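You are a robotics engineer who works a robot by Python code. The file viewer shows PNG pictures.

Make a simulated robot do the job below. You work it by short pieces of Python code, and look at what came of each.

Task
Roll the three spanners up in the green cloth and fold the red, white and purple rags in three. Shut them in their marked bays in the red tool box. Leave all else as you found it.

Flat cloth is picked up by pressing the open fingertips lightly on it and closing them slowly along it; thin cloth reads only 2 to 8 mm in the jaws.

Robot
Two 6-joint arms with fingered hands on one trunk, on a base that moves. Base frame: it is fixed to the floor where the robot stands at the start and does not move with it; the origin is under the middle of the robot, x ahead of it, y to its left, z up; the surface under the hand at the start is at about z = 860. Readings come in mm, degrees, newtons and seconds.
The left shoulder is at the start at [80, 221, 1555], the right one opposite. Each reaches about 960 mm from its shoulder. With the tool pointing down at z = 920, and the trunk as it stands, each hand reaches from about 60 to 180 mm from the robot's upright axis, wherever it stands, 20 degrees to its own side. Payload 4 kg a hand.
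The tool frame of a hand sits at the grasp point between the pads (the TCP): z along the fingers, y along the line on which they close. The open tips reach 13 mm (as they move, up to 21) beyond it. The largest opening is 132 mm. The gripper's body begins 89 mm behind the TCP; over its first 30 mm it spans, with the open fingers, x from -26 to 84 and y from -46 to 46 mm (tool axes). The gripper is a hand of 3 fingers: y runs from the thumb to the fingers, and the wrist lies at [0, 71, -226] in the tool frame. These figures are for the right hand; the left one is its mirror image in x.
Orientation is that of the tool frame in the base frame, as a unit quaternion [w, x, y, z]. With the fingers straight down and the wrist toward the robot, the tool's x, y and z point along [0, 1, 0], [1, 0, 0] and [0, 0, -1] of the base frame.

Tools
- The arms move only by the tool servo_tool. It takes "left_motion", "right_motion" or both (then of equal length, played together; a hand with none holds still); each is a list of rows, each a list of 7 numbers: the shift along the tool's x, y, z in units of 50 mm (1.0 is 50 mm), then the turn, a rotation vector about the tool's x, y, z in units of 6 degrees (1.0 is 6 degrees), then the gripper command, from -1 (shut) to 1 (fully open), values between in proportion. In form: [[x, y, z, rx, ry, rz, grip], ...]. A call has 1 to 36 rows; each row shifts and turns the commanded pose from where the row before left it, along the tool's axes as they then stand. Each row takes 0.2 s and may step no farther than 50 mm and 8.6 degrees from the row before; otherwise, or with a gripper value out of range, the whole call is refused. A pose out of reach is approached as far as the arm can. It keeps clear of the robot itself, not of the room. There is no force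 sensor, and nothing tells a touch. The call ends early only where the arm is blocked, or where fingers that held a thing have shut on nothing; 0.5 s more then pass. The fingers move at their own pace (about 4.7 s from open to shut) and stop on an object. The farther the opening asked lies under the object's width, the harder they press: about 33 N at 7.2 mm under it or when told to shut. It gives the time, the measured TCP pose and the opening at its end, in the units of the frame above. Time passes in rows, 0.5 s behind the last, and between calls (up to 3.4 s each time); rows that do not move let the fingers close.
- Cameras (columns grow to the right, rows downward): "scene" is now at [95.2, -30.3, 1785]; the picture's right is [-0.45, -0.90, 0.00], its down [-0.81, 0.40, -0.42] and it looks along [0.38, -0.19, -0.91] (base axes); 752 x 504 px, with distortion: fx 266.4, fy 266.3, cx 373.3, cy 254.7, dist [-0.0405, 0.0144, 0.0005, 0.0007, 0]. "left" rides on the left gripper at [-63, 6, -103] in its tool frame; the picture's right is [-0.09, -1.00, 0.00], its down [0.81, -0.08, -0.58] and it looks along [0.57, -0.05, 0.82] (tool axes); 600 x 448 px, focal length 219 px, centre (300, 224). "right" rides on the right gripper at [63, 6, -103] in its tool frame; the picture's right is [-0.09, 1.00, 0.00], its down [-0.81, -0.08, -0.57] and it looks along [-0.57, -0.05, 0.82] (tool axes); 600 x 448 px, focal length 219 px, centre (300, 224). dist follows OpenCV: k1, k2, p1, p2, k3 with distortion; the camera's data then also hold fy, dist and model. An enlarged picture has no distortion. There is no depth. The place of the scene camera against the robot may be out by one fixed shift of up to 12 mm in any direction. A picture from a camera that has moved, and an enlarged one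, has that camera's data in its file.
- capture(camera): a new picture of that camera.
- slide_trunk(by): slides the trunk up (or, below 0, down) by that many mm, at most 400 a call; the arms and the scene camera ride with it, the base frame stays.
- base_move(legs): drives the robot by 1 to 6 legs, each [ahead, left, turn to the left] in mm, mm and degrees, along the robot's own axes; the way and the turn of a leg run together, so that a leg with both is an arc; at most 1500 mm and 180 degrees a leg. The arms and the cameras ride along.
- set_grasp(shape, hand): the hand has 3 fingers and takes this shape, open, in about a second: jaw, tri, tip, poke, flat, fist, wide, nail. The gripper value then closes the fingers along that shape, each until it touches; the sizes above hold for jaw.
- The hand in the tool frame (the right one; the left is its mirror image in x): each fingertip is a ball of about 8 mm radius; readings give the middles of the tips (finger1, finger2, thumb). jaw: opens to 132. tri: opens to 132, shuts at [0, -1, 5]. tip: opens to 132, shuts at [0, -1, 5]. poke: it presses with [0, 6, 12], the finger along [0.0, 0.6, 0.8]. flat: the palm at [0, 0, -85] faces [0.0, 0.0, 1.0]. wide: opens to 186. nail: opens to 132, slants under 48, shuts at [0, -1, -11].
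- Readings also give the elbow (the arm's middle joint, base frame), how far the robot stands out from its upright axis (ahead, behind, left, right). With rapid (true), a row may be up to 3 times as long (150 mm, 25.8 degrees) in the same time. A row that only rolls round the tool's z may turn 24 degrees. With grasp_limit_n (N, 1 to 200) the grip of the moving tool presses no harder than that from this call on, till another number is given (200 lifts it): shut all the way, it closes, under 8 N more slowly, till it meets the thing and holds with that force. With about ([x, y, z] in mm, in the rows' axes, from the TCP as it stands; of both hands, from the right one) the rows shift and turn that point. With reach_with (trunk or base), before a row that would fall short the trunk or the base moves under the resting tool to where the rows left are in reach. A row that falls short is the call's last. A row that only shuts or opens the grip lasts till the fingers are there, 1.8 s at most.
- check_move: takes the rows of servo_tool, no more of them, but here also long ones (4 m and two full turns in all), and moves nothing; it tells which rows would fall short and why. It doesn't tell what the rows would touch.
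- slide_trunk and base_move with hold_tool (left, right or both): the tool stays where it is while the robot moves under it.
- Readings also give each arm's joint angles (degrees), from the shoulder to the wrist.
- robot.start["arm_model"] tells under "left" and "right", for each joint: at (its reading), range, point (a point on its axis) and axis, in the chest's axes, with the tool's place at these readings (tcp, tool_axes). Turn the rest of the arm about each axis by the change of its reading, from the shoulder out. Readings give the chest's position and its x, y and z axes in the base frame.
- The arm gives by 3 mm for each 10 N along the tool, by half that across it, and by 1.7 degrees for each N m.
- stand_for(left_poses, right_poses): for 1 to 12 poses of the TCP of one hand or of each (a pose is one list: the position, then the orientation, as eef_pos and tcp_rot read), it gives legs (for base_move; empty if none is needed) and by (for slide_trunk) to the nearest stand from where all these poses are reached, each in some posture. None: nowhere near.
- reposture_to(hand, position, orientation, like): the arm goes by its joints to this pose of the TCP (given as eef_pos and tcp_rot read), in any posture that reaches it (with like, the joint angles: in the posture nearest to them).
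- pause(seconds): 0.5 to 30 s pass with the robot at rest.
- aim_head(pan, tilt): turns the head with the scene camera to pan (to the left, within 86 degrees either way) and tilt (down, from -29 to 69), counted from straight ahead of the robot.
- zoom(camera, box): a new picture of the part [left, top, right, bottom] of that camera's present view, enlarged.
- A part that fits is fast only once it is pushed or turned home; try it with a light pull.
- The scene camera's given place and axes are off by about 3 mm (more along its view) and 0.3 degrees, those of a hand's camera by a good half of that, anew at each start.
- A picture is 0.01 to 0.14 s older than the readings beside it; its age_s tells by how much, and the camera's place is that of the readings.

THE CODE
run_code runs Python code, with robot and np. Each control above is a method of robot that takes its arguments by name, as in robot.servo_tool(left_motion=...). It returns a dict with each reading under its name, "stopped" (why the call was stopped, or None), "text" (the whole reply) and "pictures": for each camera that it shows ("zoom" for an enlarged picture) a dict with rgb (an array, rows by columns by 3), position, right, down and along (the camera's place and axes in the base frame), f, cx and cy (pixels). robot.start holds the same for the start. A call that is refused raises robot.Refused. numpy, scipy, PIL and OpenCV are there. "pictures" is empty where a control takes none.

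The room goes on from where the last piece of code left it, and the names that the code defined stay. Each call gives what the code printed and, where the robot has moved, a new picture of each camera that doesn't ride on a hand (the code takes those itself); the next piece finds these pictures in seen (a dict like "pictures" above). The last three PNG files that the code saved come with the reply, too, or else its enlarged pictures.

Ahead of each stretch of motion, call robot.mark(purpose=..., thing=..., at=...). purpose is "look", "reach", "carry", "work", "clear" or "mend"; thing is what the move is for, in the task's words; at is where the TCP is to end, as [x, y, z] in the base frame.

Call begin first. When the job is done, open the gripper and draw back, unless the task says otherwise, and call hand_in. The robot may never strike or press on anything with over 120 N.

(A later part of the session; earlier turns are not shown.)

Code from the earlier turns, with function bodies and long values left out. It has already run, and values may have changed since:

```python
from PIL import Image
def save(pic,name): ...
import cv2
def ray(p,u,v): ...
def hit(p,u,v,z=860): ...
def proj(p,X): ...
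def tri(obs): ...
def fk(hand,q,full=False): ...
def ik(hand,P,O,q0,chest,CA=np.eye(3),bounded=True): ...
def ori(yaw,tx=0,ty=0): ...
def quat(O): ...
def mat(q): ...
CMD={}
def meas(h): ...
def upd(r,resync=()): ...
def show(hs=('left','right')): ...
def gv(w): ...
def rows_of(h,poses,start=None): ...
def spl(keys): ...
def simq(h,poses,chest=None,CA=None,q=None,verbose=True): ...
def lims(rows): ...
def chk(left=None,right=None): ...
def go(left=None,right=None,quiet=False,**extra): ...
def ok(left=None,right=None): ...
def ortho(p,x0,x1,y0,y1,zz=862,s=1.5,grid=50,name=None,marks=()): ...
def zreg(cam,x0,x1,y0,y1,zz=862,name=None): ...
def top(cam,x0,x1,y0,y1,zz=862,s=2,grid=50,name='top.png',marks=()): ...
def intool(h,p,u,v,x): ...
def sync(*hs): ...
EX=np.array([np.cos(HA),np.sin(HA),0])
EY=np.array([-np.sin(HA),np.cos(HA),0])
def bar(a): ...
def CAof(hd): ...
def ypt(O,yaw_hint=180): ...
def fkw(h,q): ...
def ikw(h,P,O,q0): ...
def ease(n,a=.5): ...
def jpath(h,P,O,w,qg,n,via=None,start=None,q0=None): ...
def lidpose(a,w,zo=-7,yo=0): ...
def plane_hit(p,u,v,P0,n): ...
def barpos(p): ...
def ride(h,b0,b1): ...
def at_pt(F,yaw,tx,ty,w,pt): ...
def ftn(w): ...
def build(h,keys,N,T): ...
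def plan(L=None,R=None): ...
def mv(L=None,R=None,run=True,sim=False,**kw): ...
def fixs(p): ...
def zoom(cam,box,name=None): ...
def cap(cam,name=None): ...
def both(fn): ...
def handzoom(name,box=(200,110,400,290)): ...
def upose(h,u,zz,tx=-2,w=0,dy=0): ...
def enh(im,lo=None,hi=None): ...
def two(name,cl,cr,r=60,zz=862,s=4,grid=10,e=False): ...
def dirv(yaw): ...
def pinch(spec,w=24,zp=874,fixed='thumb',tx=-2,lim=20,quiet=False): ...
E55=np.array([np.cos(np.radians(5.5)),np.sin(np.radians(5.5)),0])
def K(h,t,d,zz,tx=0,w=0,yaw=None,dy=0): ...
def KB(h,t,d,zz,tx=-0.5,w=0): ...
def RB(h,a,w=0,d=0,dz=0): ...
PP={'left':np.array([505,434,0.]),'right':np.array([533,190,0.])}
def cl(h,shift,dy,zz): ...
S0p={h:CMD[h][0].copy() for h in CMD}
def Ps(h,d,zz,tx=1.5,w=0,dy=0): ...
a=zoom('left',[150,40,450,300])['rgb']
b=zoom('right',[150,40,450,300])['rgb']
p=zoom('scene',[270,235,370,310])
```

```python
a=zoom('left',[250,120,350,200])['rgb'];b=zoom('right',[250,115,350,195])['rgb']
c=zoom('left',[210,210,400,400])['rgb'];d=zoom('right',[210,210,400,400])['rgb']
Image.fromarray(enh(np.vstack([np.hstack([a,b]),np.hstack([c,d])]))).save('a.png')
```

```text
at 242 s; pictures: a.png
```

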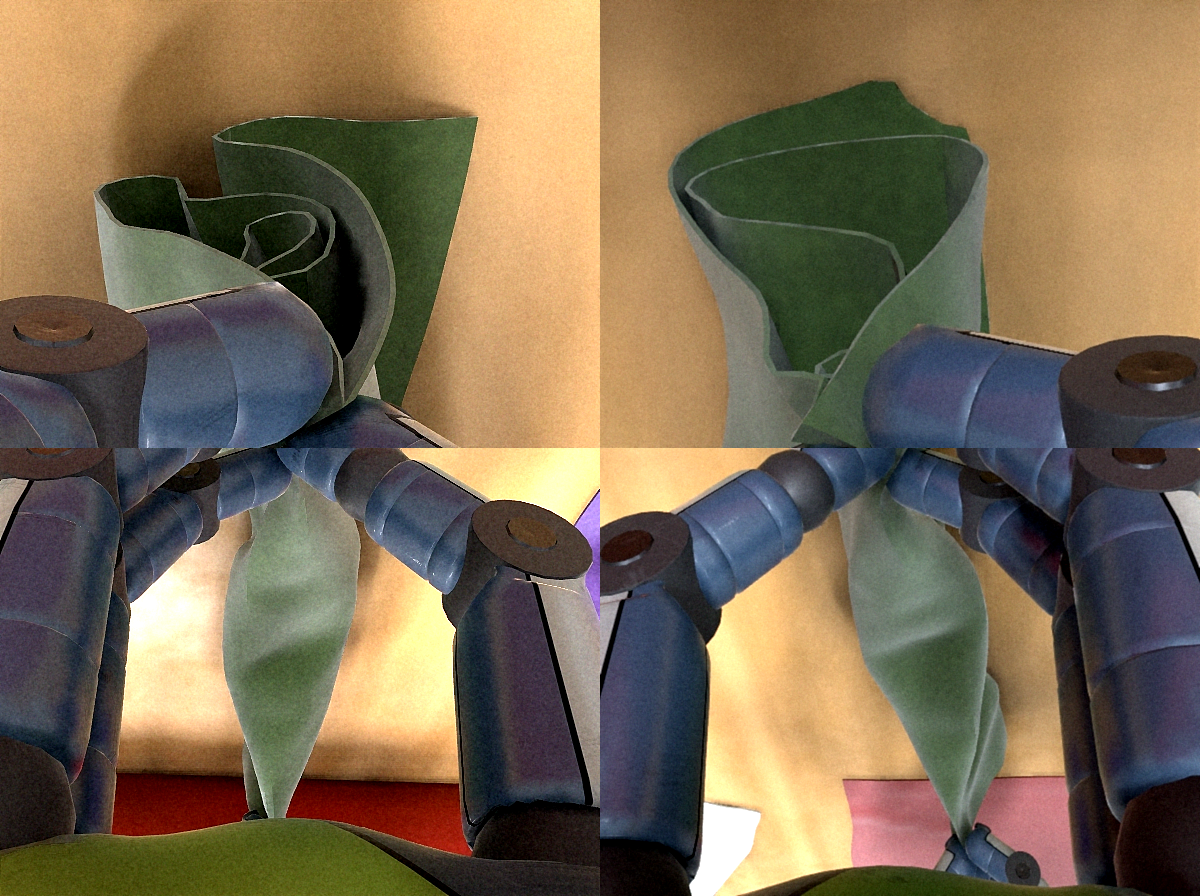

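```python
show()
```

```text
t 241.4 stopped None base [-11.3, 268.5, 5.0] chest [-9.9, 268.0, 1583.0]
left [458.2 428.8 940.9] err [-0.4 -0.7  0.9] rot err [-0.1 -0.1 -0. ] w 1.6 q [-17.7, -6.0, 0.0, 95.5, -16.7, -50.7, -154.2] tips [[-12.5, 6.2, 4.9], [11.9, 5.7, 4.1], [-0.2, -6.2, 2.2]]
right [497.8 184.1 940.4] err [-0.   0.6  0.4] rot err [-0.4 -0.1 -0.2] w 4.6 q [-15.5, -3.7, 0.0, 93.1, -14.0, -49.7, -159.2] tips [[12.0, 7.0, 2.8], [-12.3, 6.9, 3.7], [-0.4, -6.0, 1.9]]
at 242 s; pictures: none, as the robot has not moved
```

```python
p=cap('scene','s.png')
zreg('scene',330,640,120,520,880,name='z.png')
a=cap('left')['rgb'];b=cap('right')['rgb'];Image.fromarray(np.hstack([a,b]).astype(np.uint8)).save('h.png')
```

```text
at 242 s; pictures: s.png, z.png, h.png
```

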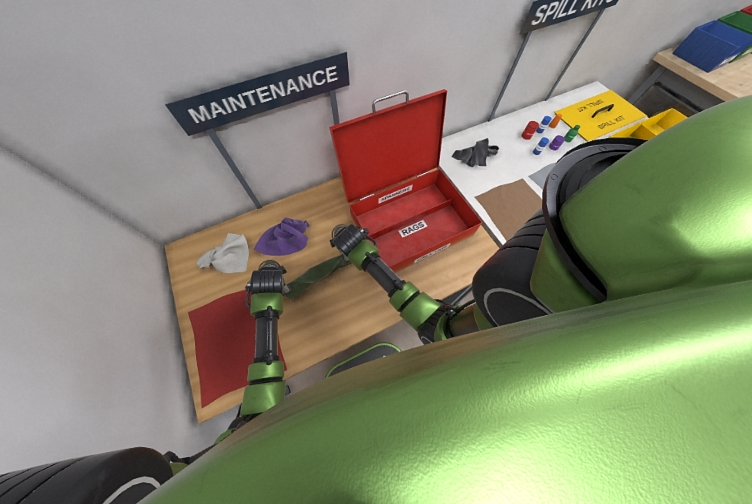

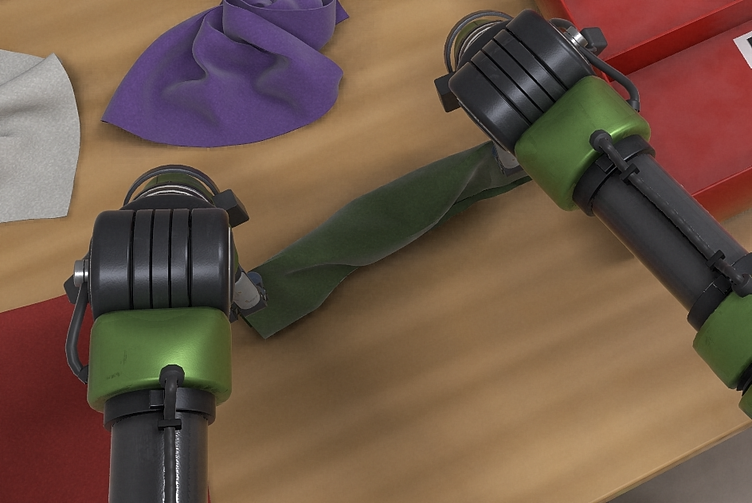

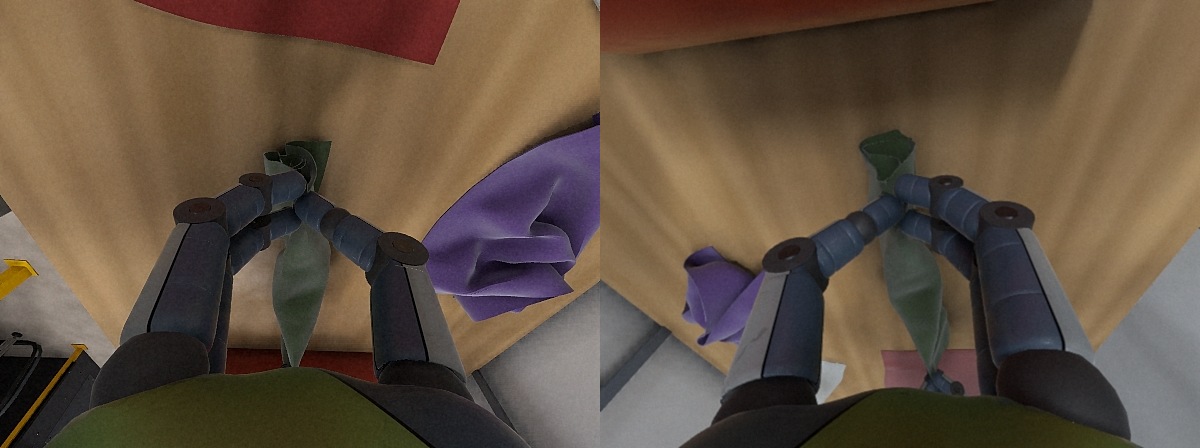

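```python
handzoom('h.png',(230,110,370,230))
handzoom('h2.png',(220,200,380,380))
p=zreg('scene',420,560,190,440,890);Image.fromarray(enh(p['rgb'])).save('z.png')
for h in('left','right'):
    c=cap(h);print(h,np.round(c['position']),np.round(c['along'],2),np.round(c['right'],2))
print(cap('scene')['position'])
```

```text
left [ 443.  490. 1043.] [ 0.1 -0.6 -0.8] [1.  0.2 0. ]
right [ 494.  121. 1042.] [ 0.   0.6 -0.8] [-1.  0. -0.]
[  79.   245.3 1813.2]
at 242 s; pictures: h.png, h2.png, z.png
```

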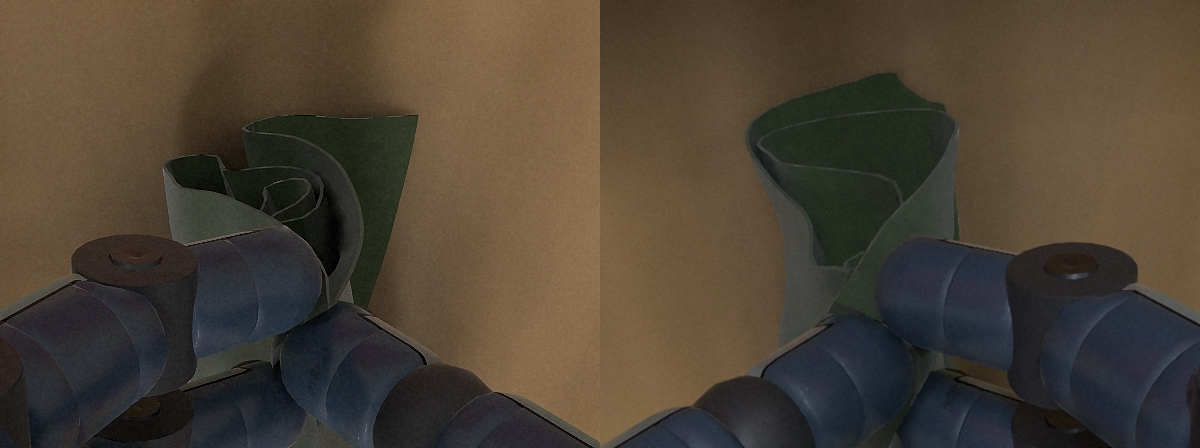

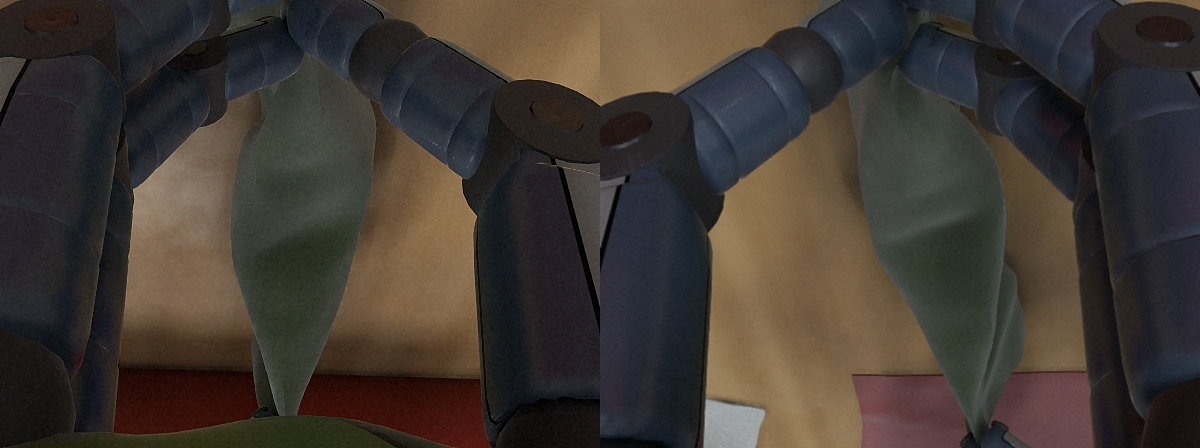

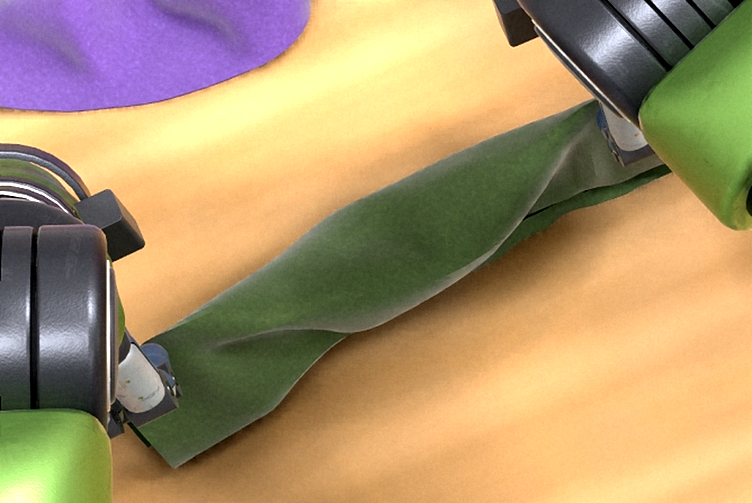

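```python
b=(420,570,150,480)
ps={c:zreg(c,*b,890) for c in('scene','left','right')}
rows=[]
for zz in(866,890,915):
    rows.append(np.hstack([enh(ortho(ps[c],*b,zz,1.5,25)) for c in ps]))
Image.fromarray(np.vstack(rows)).save('o.png')
```

```text
at 242 s; pictures: o.png
```

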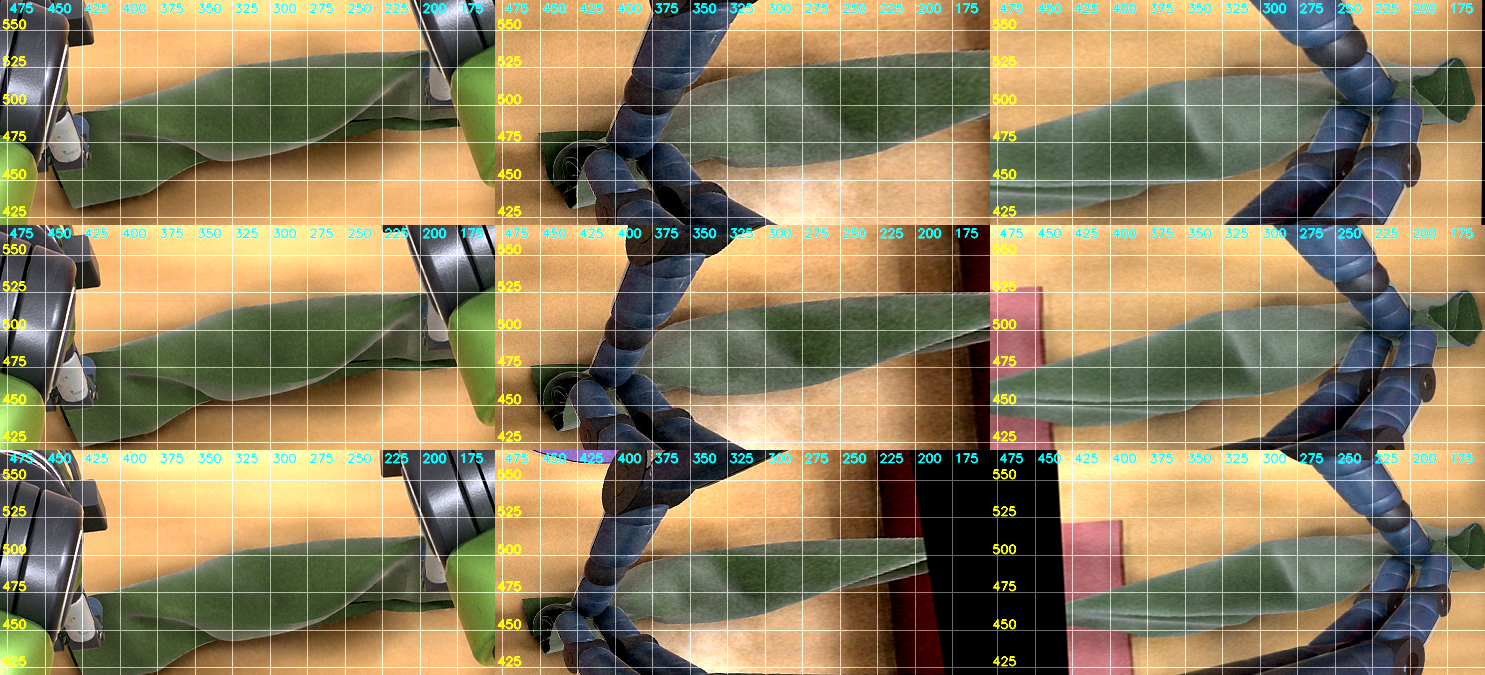

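```python
robot.mark(purpose='mend',thing='green cloth',at=Ps('left',-58,975)[0].tolist())
L,R=both(lambda h:[Ps(h,-54-4*i/6,940+35*i/6) for i in range(1,7)])
if ok(L,R): go(L,R)
handzoom('h.png',(220,110,380,240))
handzoom('h2.png',(220,200,380,380))
p=zreg('scene',410,560,170,460,890);Image.fromarray(enh(p['rgb'])).save('z.png')
```

```text
t 243.5 stopped None base [-11.3, 268.5, 5.0] chest [-8.8, 268.1, 1583.0]
left [454.7 428.2 975.2] err [ 0.1 -0.9  0.2] rot err [-0.1  0.  -0.1] w 1.5 q [-18.0, -7.0, 0.0, 102.2, -15.7, -56.4, -155.9] tips [[-12.5, 6.2, 4.9], [11.9, 5.7, 4.1], [-0.2, -6.2, 2.2]]
right [493.8 183.5 974.7] err [-0.1  0.4 -0.3] rot err [-0.3 -0.1 -0.2] w 4.5 q [-15.6, -4.8, 0.0, 100.0, -13.0, -55.5, -160.8] tips [[12.0, 7.0, 2.8], [-12.3, 6.9, 3.7], [-0.2, -5.6, 1.5]]
at 244 s; pictures: scene, h.png, h2.png, z.png
```

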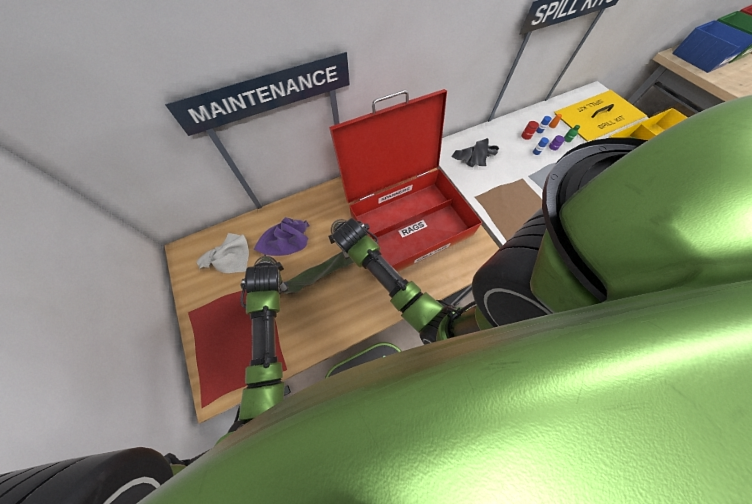

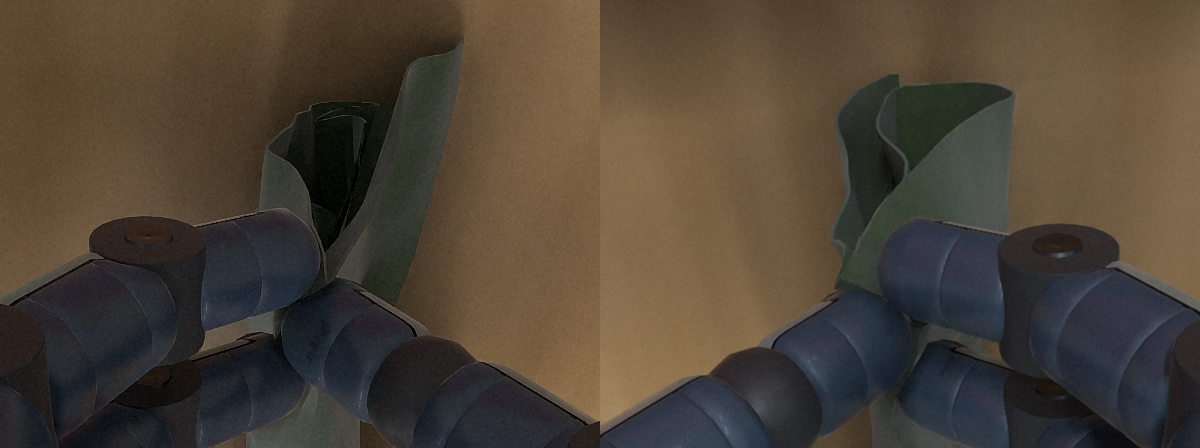

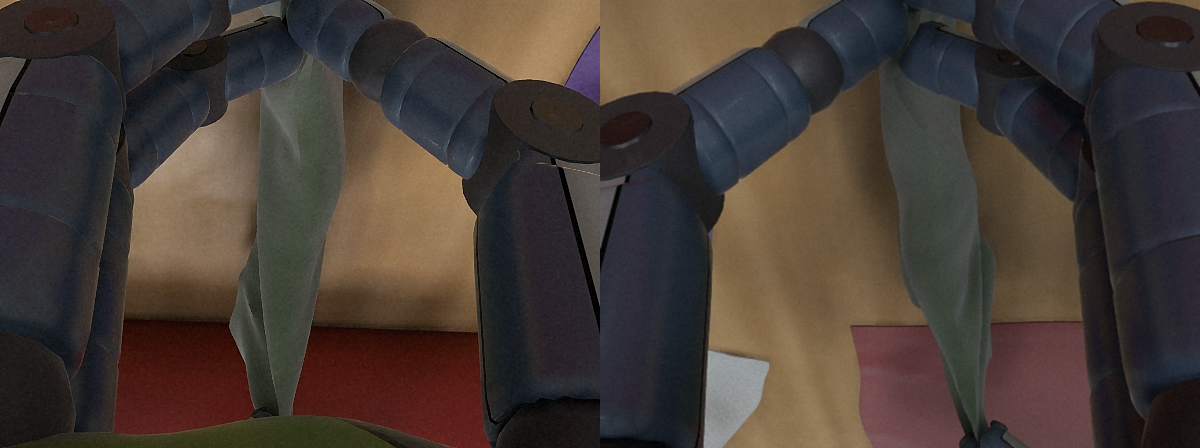

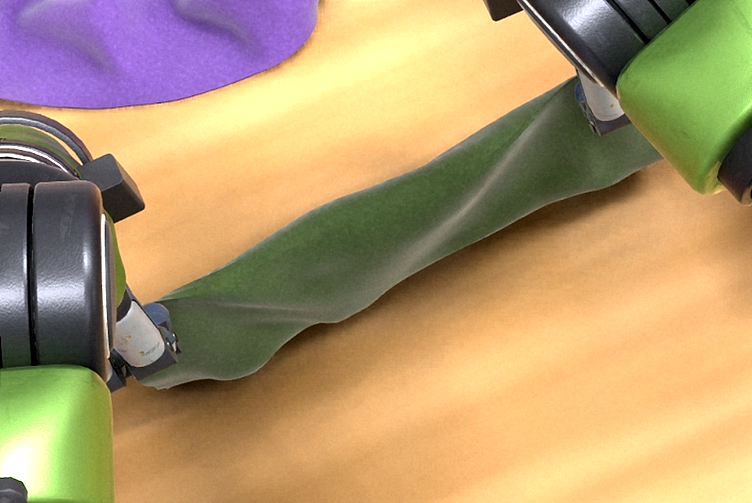

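```python
a=zoom('left',(270,115,350,195))['rgb'];b=zoom('right',(265,115,345,195))['rgb']
def gam(im,g=.55): return (255*(np.clip(im/max(1,np.percentile(im,99.5)),0,1))**g).astype(np.uint8)
Image.fromarray(np.hstack([gam(a),gam(b)])).save('h.png')
b=(420,570,130,490)
ps={c:zreg(c,*b,870) for c in('scene','left','right')}
Image.fromarray(np.vstack([enh(ortho(ps[c],*b,866,2.5,25)) for c in ps])).save('o.png')
```

```text
at 244 s; pictures: h.png, o.png
```

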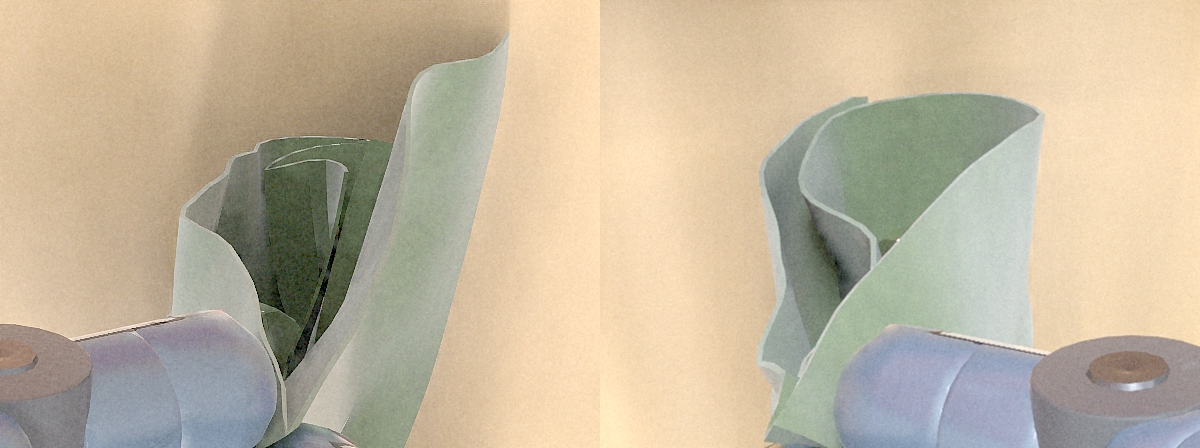

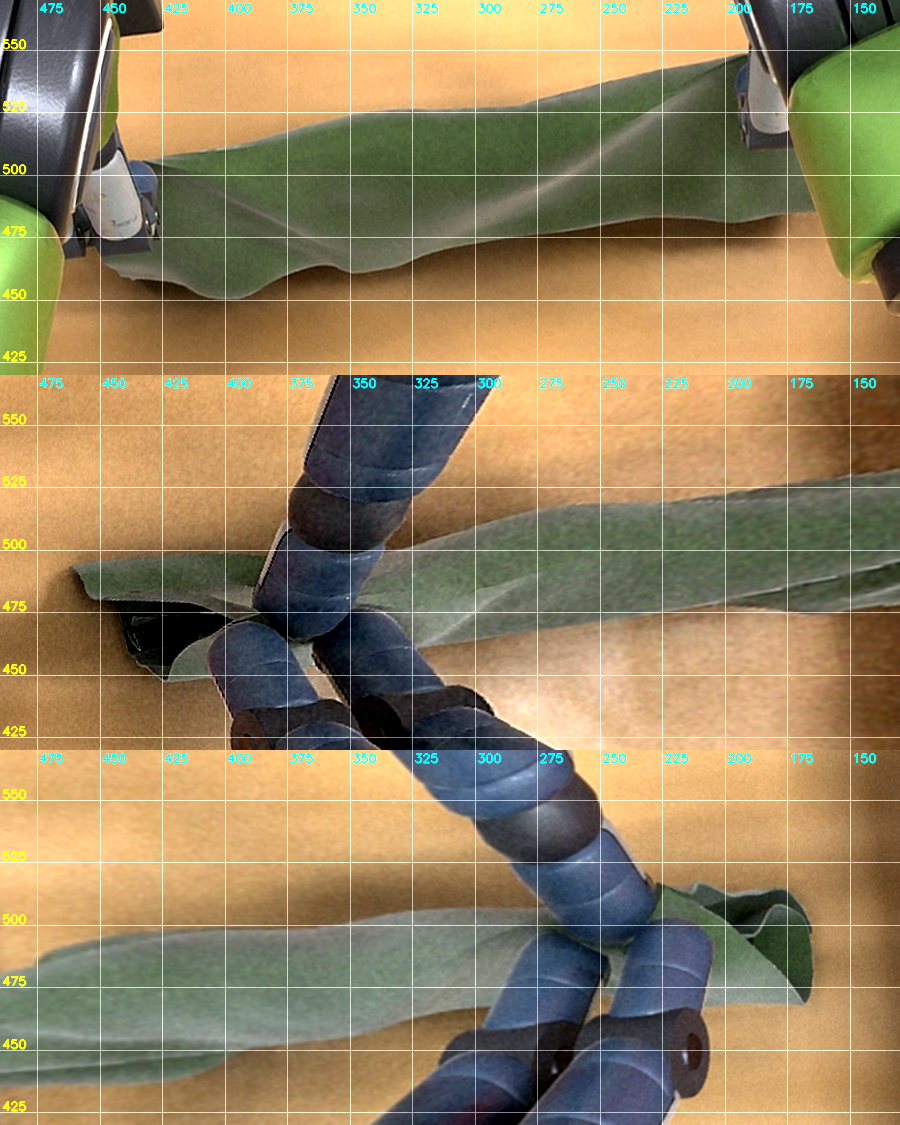

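```python
def notwood(im):
    f=cv2.GaussianBlur(im.astype(np.float32),(0,0),1.2)
    return (f[...,0]-f[...,1])/(f[...,1]+8)<0.13
def hull(ps,ys,x0=420,x1=570,z0=858,z1=990,s=2):
    ms={c:notwood(p['rgb']) for c,p in ps.items()};out=[]
    for y in ys:
        X,Z=np.meshgrid(x0+np.arange((x1-x0)*s)/s,z1-np.arange((z1-z0)*s)/s)
        Pn=np.stack([X.ravel(),np.full(X.size,y),Z.ravel()],1);im=np.zeros(X.shape+(3,),np.uint8)
        for k,(c,p) in enumerate(ps.items()):
            uv=np.round(proj(p,Pn)).astype(int);m=ms[c];H,W=m.shape
            ins=(uv[:,0]>=0)&(uv[:,0]<W)&(uv[:,1]>=0)&(uv[:,1]<H)
            v=np.ones(len(uv),bool);v[ins]=m[uv[ins,1],uv[ins,0]]
            im[...,k]=v.reshape(X.shape)*255
        for x in range(x0,x1,25): cv2.line(im,((x-x0)*s,0),((x-x0)*s,im.shape[0]),(128,128,128),1)
        for z in range(860,z1,20): cv2.line(im,(0,(z1-z)*s),(im.shape[1],(z1-z)*s),(128,128,128),1)
        cv2.putText(im,str(y),(2,14),0,.5,(255,160,0),1);out.append(im)
    return out
ps={c:cap(c) for c in('left','right')};ps={'scene':zreg('scene',400,600,130,490,890),**ps}
o=hull(ps,[400,370,340,310,280,250,220,190])
Image.fromarray(np.vstack([np.hstack(o[:4]),np.hstack(o[4:])])).save('o.png')
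Image.fromarray(np.hstack([gam(ps['left']['rgb'],.7),gam(ps['right']['rgb'],.7)])).save('h.png')
```

```text
at 244 s; pictures: o.png, h.png
```

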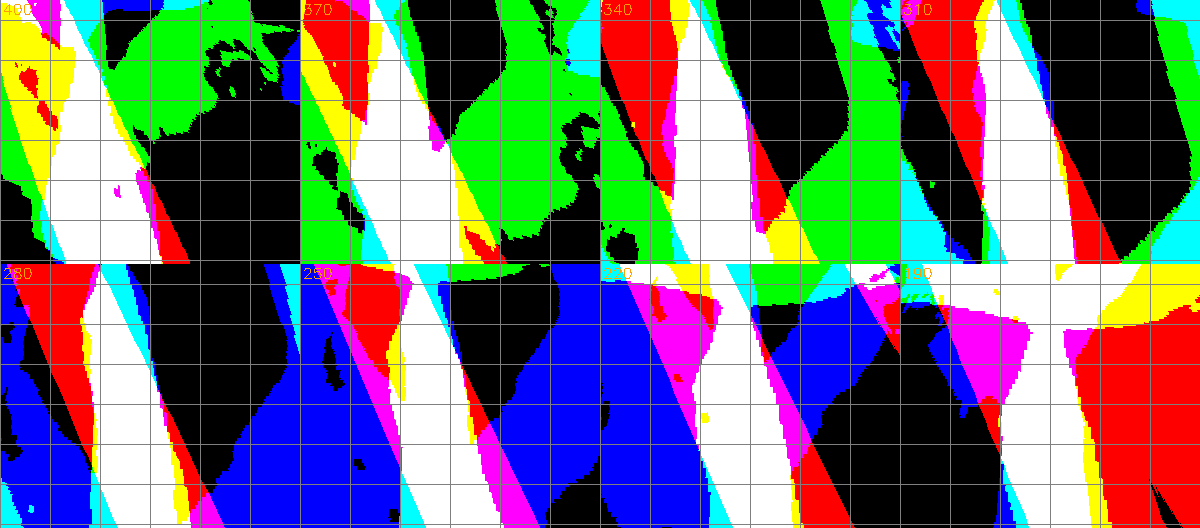

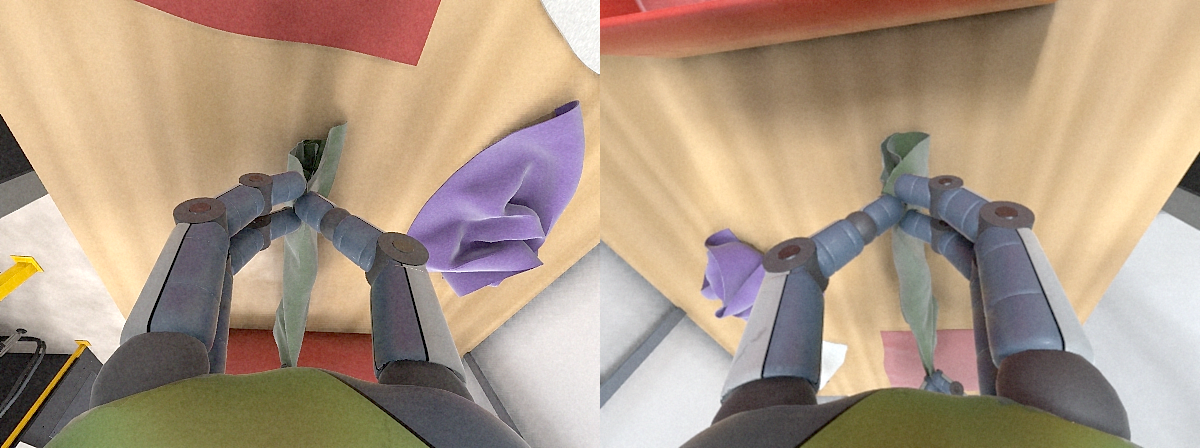

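```python
robot.mark(purpose='mend',thing='green cloth',at=Ps('left',-92,966)[0].tolist())
L,R=both(lambda h:[Ps(h,d,z) for d,z in((-62,975),(-70,974),(-78,972),(-86,969),(-92,966))])
if ok(L,R): go(L,R)
a=zoom('left',(240,110,400,230))['rgb'];b=zoom('right',(200,110,360,230))['rgb']
Image.fromarray(np.hstack([gam(a),gam(b)])).save('h.png')
a=zoom('left',(220,200,400,380))['rgb'];b=zoom('right',(200,200,380,380))['rgb']
Image.fromarray(np.hstack([gam(a),gam(b)])).save('h2.png')
b=(390,560,130,490)
ps={c:zreg(c,*b,870) for c in('scene','left','right')}
Image.fromarray(np.vstack([enh(ortho(ps[c],*b,866,2.2,25)) for c in ps])).save('o.png')
```

```text
t 246.5 stopped None base [-11.3, 268.5, 5.0] chest [-9.3, 268.1, 1583.0]
left [421.1 425.2 966.5] err [ 0.3 -0.7  0.5] rot err [-0.1  0.  -0.1] w 1.5 q [-20.0, -11.7, 0.0, 105.1, -17.4, -55.2, -153.0] tips [[-12.5, 6.2, 4.9], [11.9, 5.7, 4.1], [-0.2, -6.2, 2.2]]
right [460.  180.3 966.6] err [-0.   0.4  0.6] rot err [-0.3 -0.1 -0.2] w 4.5 q [-17.2, -9.6, 0.0, 103.3, -14.4, -54.4, -158.5] tips [[12.0, 7.0, 2.8], [-12.3, 6.9, 3.7], [-0.2, -5.6, 1.5]]
at 246 s; pictures: scene, h.png, h2.png, o.png
```

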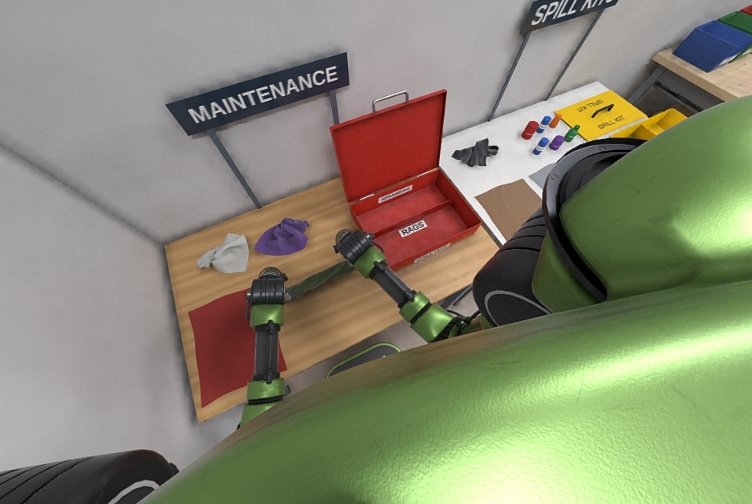

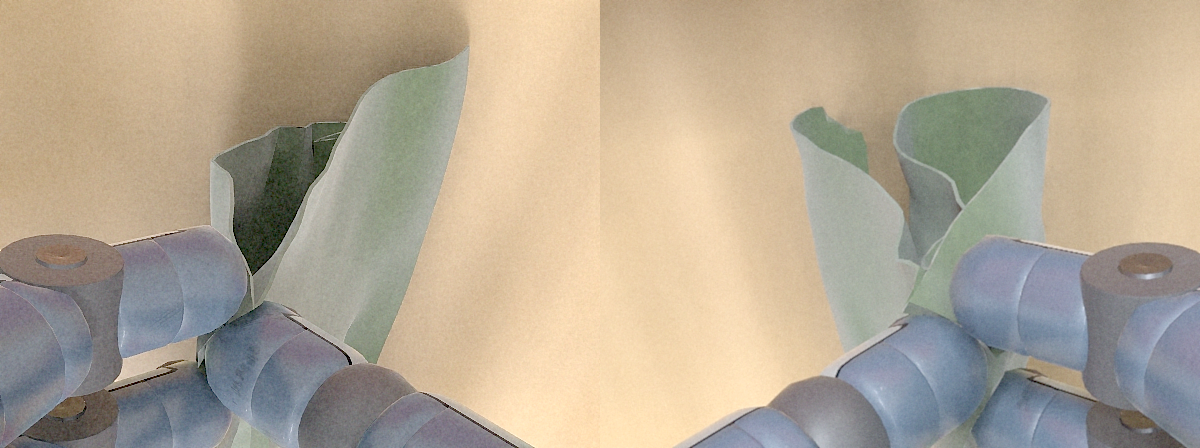

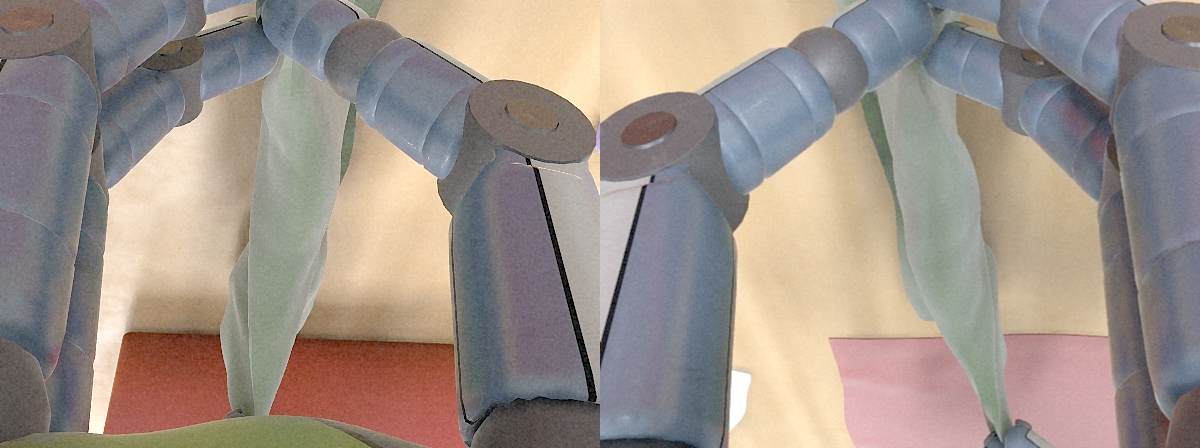

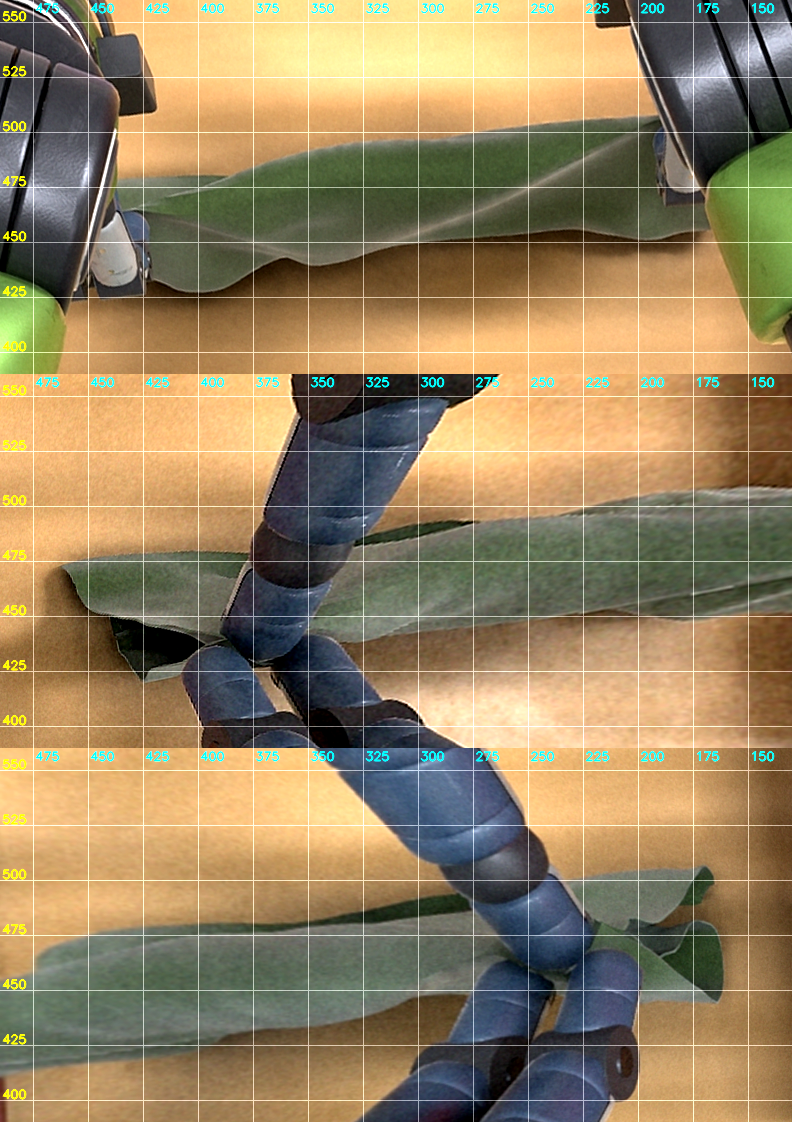

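```python
cl,cr=CMD['left'][0],CMD['right'][0]
L=[(5,375,424,935,-173,1.5,0,0),(9,335,424,898,-173,1.5,0,0),(13,308,424,885,-173,1.5,0,0)]
R=[(5,408,178,935,185,1.5,0,0),(9,362,178,898,185,1.5,0,0),(13,332,178,885,185,1.5,0,0)]
mv(L,R,run=False,sim=True)
```

```text
left max err 0.0 max dq 2 qmin [ -28.5  -24.6    0.   100.6  -29.5  -54.4 -152.2] qmax [ -20.3  -12.4    0.   104.7  -18.   -43.  -133.7]
right max err 0.0 max dq 3 qmin [ -29.2  -23.9    0.   100.2  -28.5  -53.1 -158.4] qmax [ -17.1  -10.6    0.   103.4  -14.1  -42.6 -135.4]
ok 13
at 246 s; pictures: scene
```

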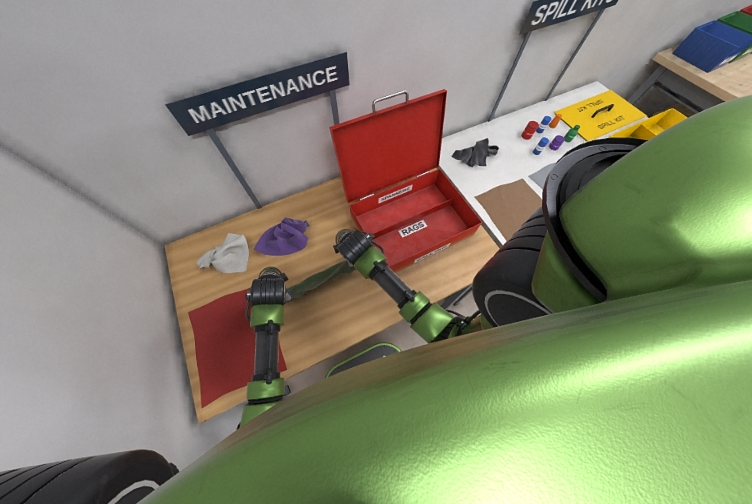

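```python
robot.mark(purpose='mend',thing='green cloth',at=[308,424,885])
mv(L,R)
a=zoom('left',(250,70,450,220))['rgb'];b=zoom('right',(150,70,350,220))['rgb']
Image.fromarray(np.hstack([gam(a),gam(b)])).save('h.png')
a=zoom('left',(250,200,450,380))['rgb'];b=zoom('right',(150,200,350,380))['rgb']
Image.fromarray(np.hstack([gam(a),gam(b)])).save('h2.png')
b=(280,470,120,490)
ps={c:zreg(c,*b,870) for c in('scene',)}
Image.fromarray(np.vstack([enh(ortho(ps[c],*b,866,2.5,25)) for c in ps])).save('o.png')
```

```text
t 250.0 stopped None base [-11.3, 268.5, 5.0] chest [-10.5, 268.1, 1583.0]
left [308.  423.8 885.7] err [ 0.  -0.2  0.7] rot err [-0.1  0.  -0. ] w 1.5 q [-28.7, -25.0, 0.0, 101.4, -29.6, -43.0, -133.5] tips [[-12.5, 6.2, 4.9], [11.9, 5.7, 4.1], [-0.2, -6.2, 2.2]]
right [332.4 178.5 885.4] err [0.4 0.5 0.4] rot err [-0.3 -0.1 -0.2] w 4.5 q [-30.2, -24.1, 0.0, 100.7, -29.6, -43.4, -134.0] tips [[12.0, 7.0, 2.8], [-11.6, 5.8, 4.2], [0.2, -7.4, 2.5]]
at 250 s; pictures: scene, h.png, h2.png, o.png
```

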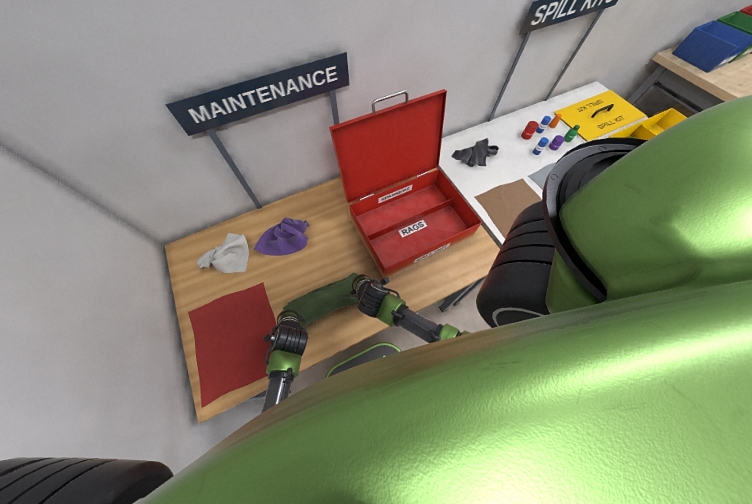

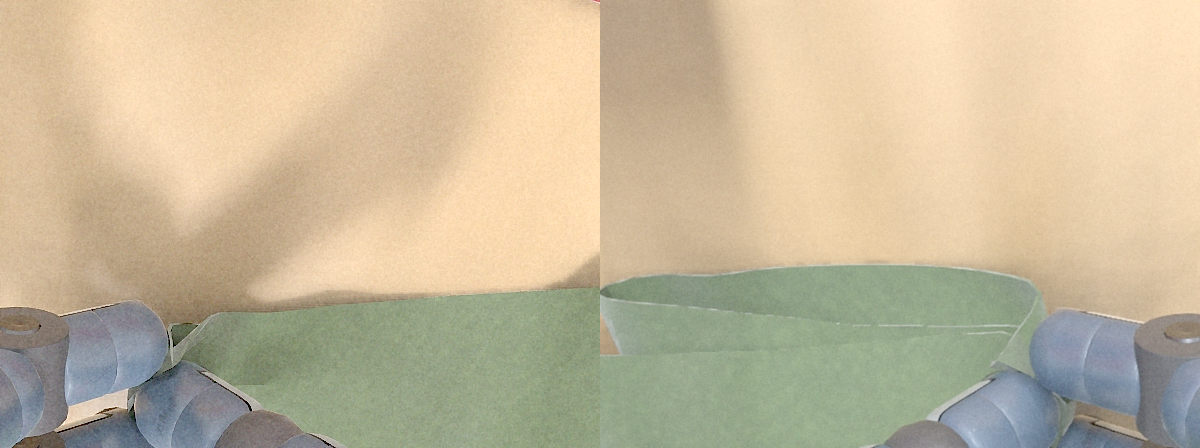

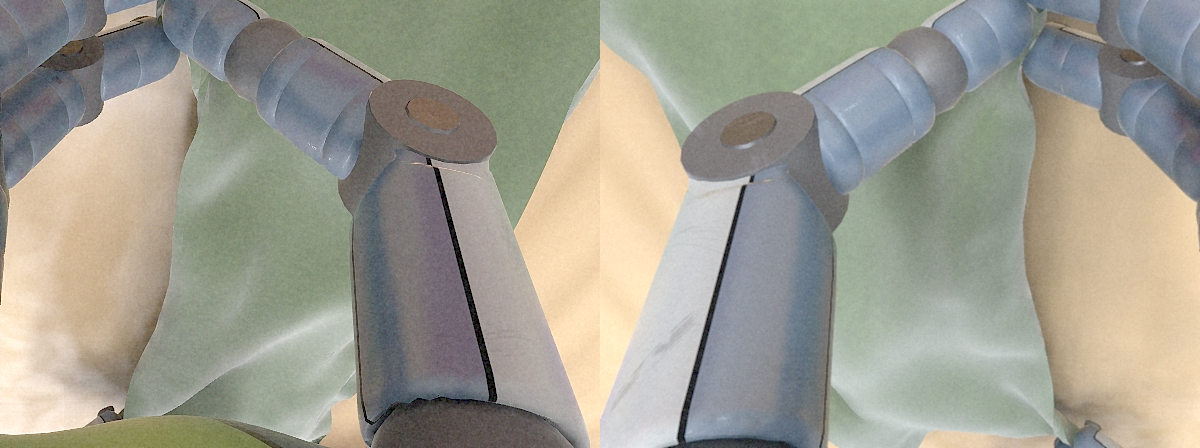

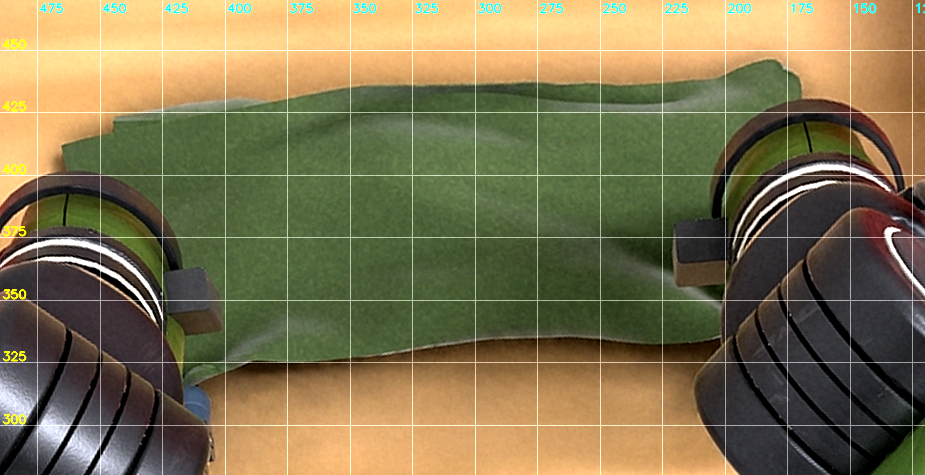

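```python
a=zoom('left',(280,100,600,340))['rgb'];b=zoom('right',(0,100,320,340))['rgb']
Image.fromarray(np.hstack([gam(a,.8),gam(b,.8)])).save('h.png')
b=(280,470,120,490)
ps={c:cap(c) for c in('left','right')}
Image.fromarray(np.vstack([enh(ortho(ps[c],*b,866,2.5,25)) for c in ps])).save('o.png')
p=zreg('scene',380,460,160,470,870);Image.fromarray(enh(p['rgb'])).save('z.png')
```

```text
at 250 s; pictures: h.png, o.png, z.png
```

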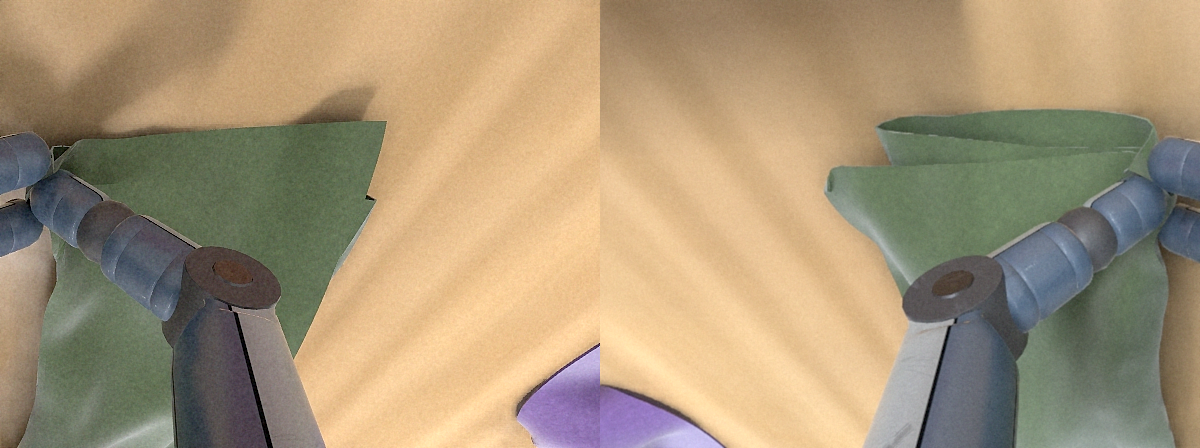

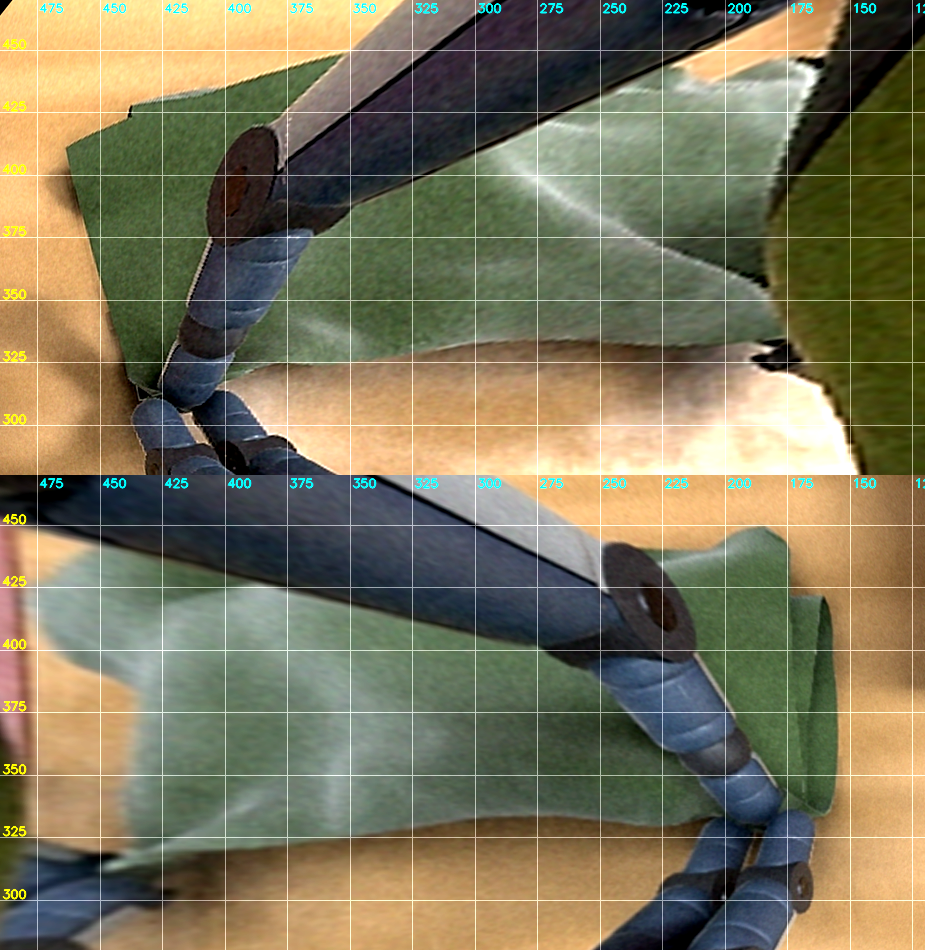

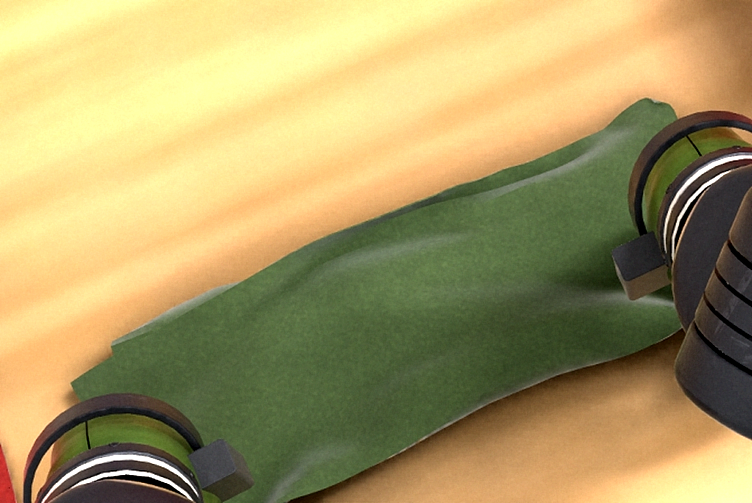

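```python
robot.mark(purpose='mend',thing='green cloth',at=[398,452,905])
L=[(3,309,424,886,-173,1.5,0,16),(4,310,424,888,-173,1.5,0,22),(7,318,426,918,-173,0,0,26),(11,375,445,922,-172,-2,0,26),(14,398,452,908,-172,-2,0,26)]
R=[(3,333,178,886,185,1.5,0,16),(4,334,178,888,185,1.5,0,22),(7,342,180,918,185,0,0,26),(11,405,189,922,184,-2,0,26),(14,432,193,908,184,-2,0,26)]
mv(L,R)
a=zoom('left',(170,90,430,290))['rgb'];b=zoom('right',(170,90,430,290))['rgb']
Image.fromarray(np.hstack([gam(a,.8),gam(b,.8)])).save('h.png')
two('t.png',(395,445),(425,190),r=60,zz=866,s=5,grid=10,e=True)
b=(280,470,120,490)
p=zreg('scene',*b,870);Image.fromarray(enh(ortho(p,*b,866,2.5,25))).save('o.png')
```

```text
t 254.4 stopped None base [-11.3, 268.5, 5.0] chest [-9.7, 268.2, 1583.0]
left [397.4 451.6 908.6] err [-0.6 -0.4  0.6] rot err [-0.2 -0.1  0. ] w 25.9 q [-15.2, -12.9, 0.0, 97.2, -14.7, -48.6, -155.5] tips [[-12.0, 20.6, 4.7], [11.5, 21.3, 5.5], [1.2, -22.3, 3.2]]
right [433.1 193.6 908.2] err [1.1 0.6 0.2] rot err [-0.3 -0.2 -0.3] w 24.5 q [-20.8, -9.6, 0.0, 94.1, -18.0, -49.8, -150.7] tips [[12.0, 20.7, 4.9], [-12.2, 20.9, 5.0], [-0.2, -21.3, 3.6]]
at 254 s; pictures: scene, h.png, t.png, o.png
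```

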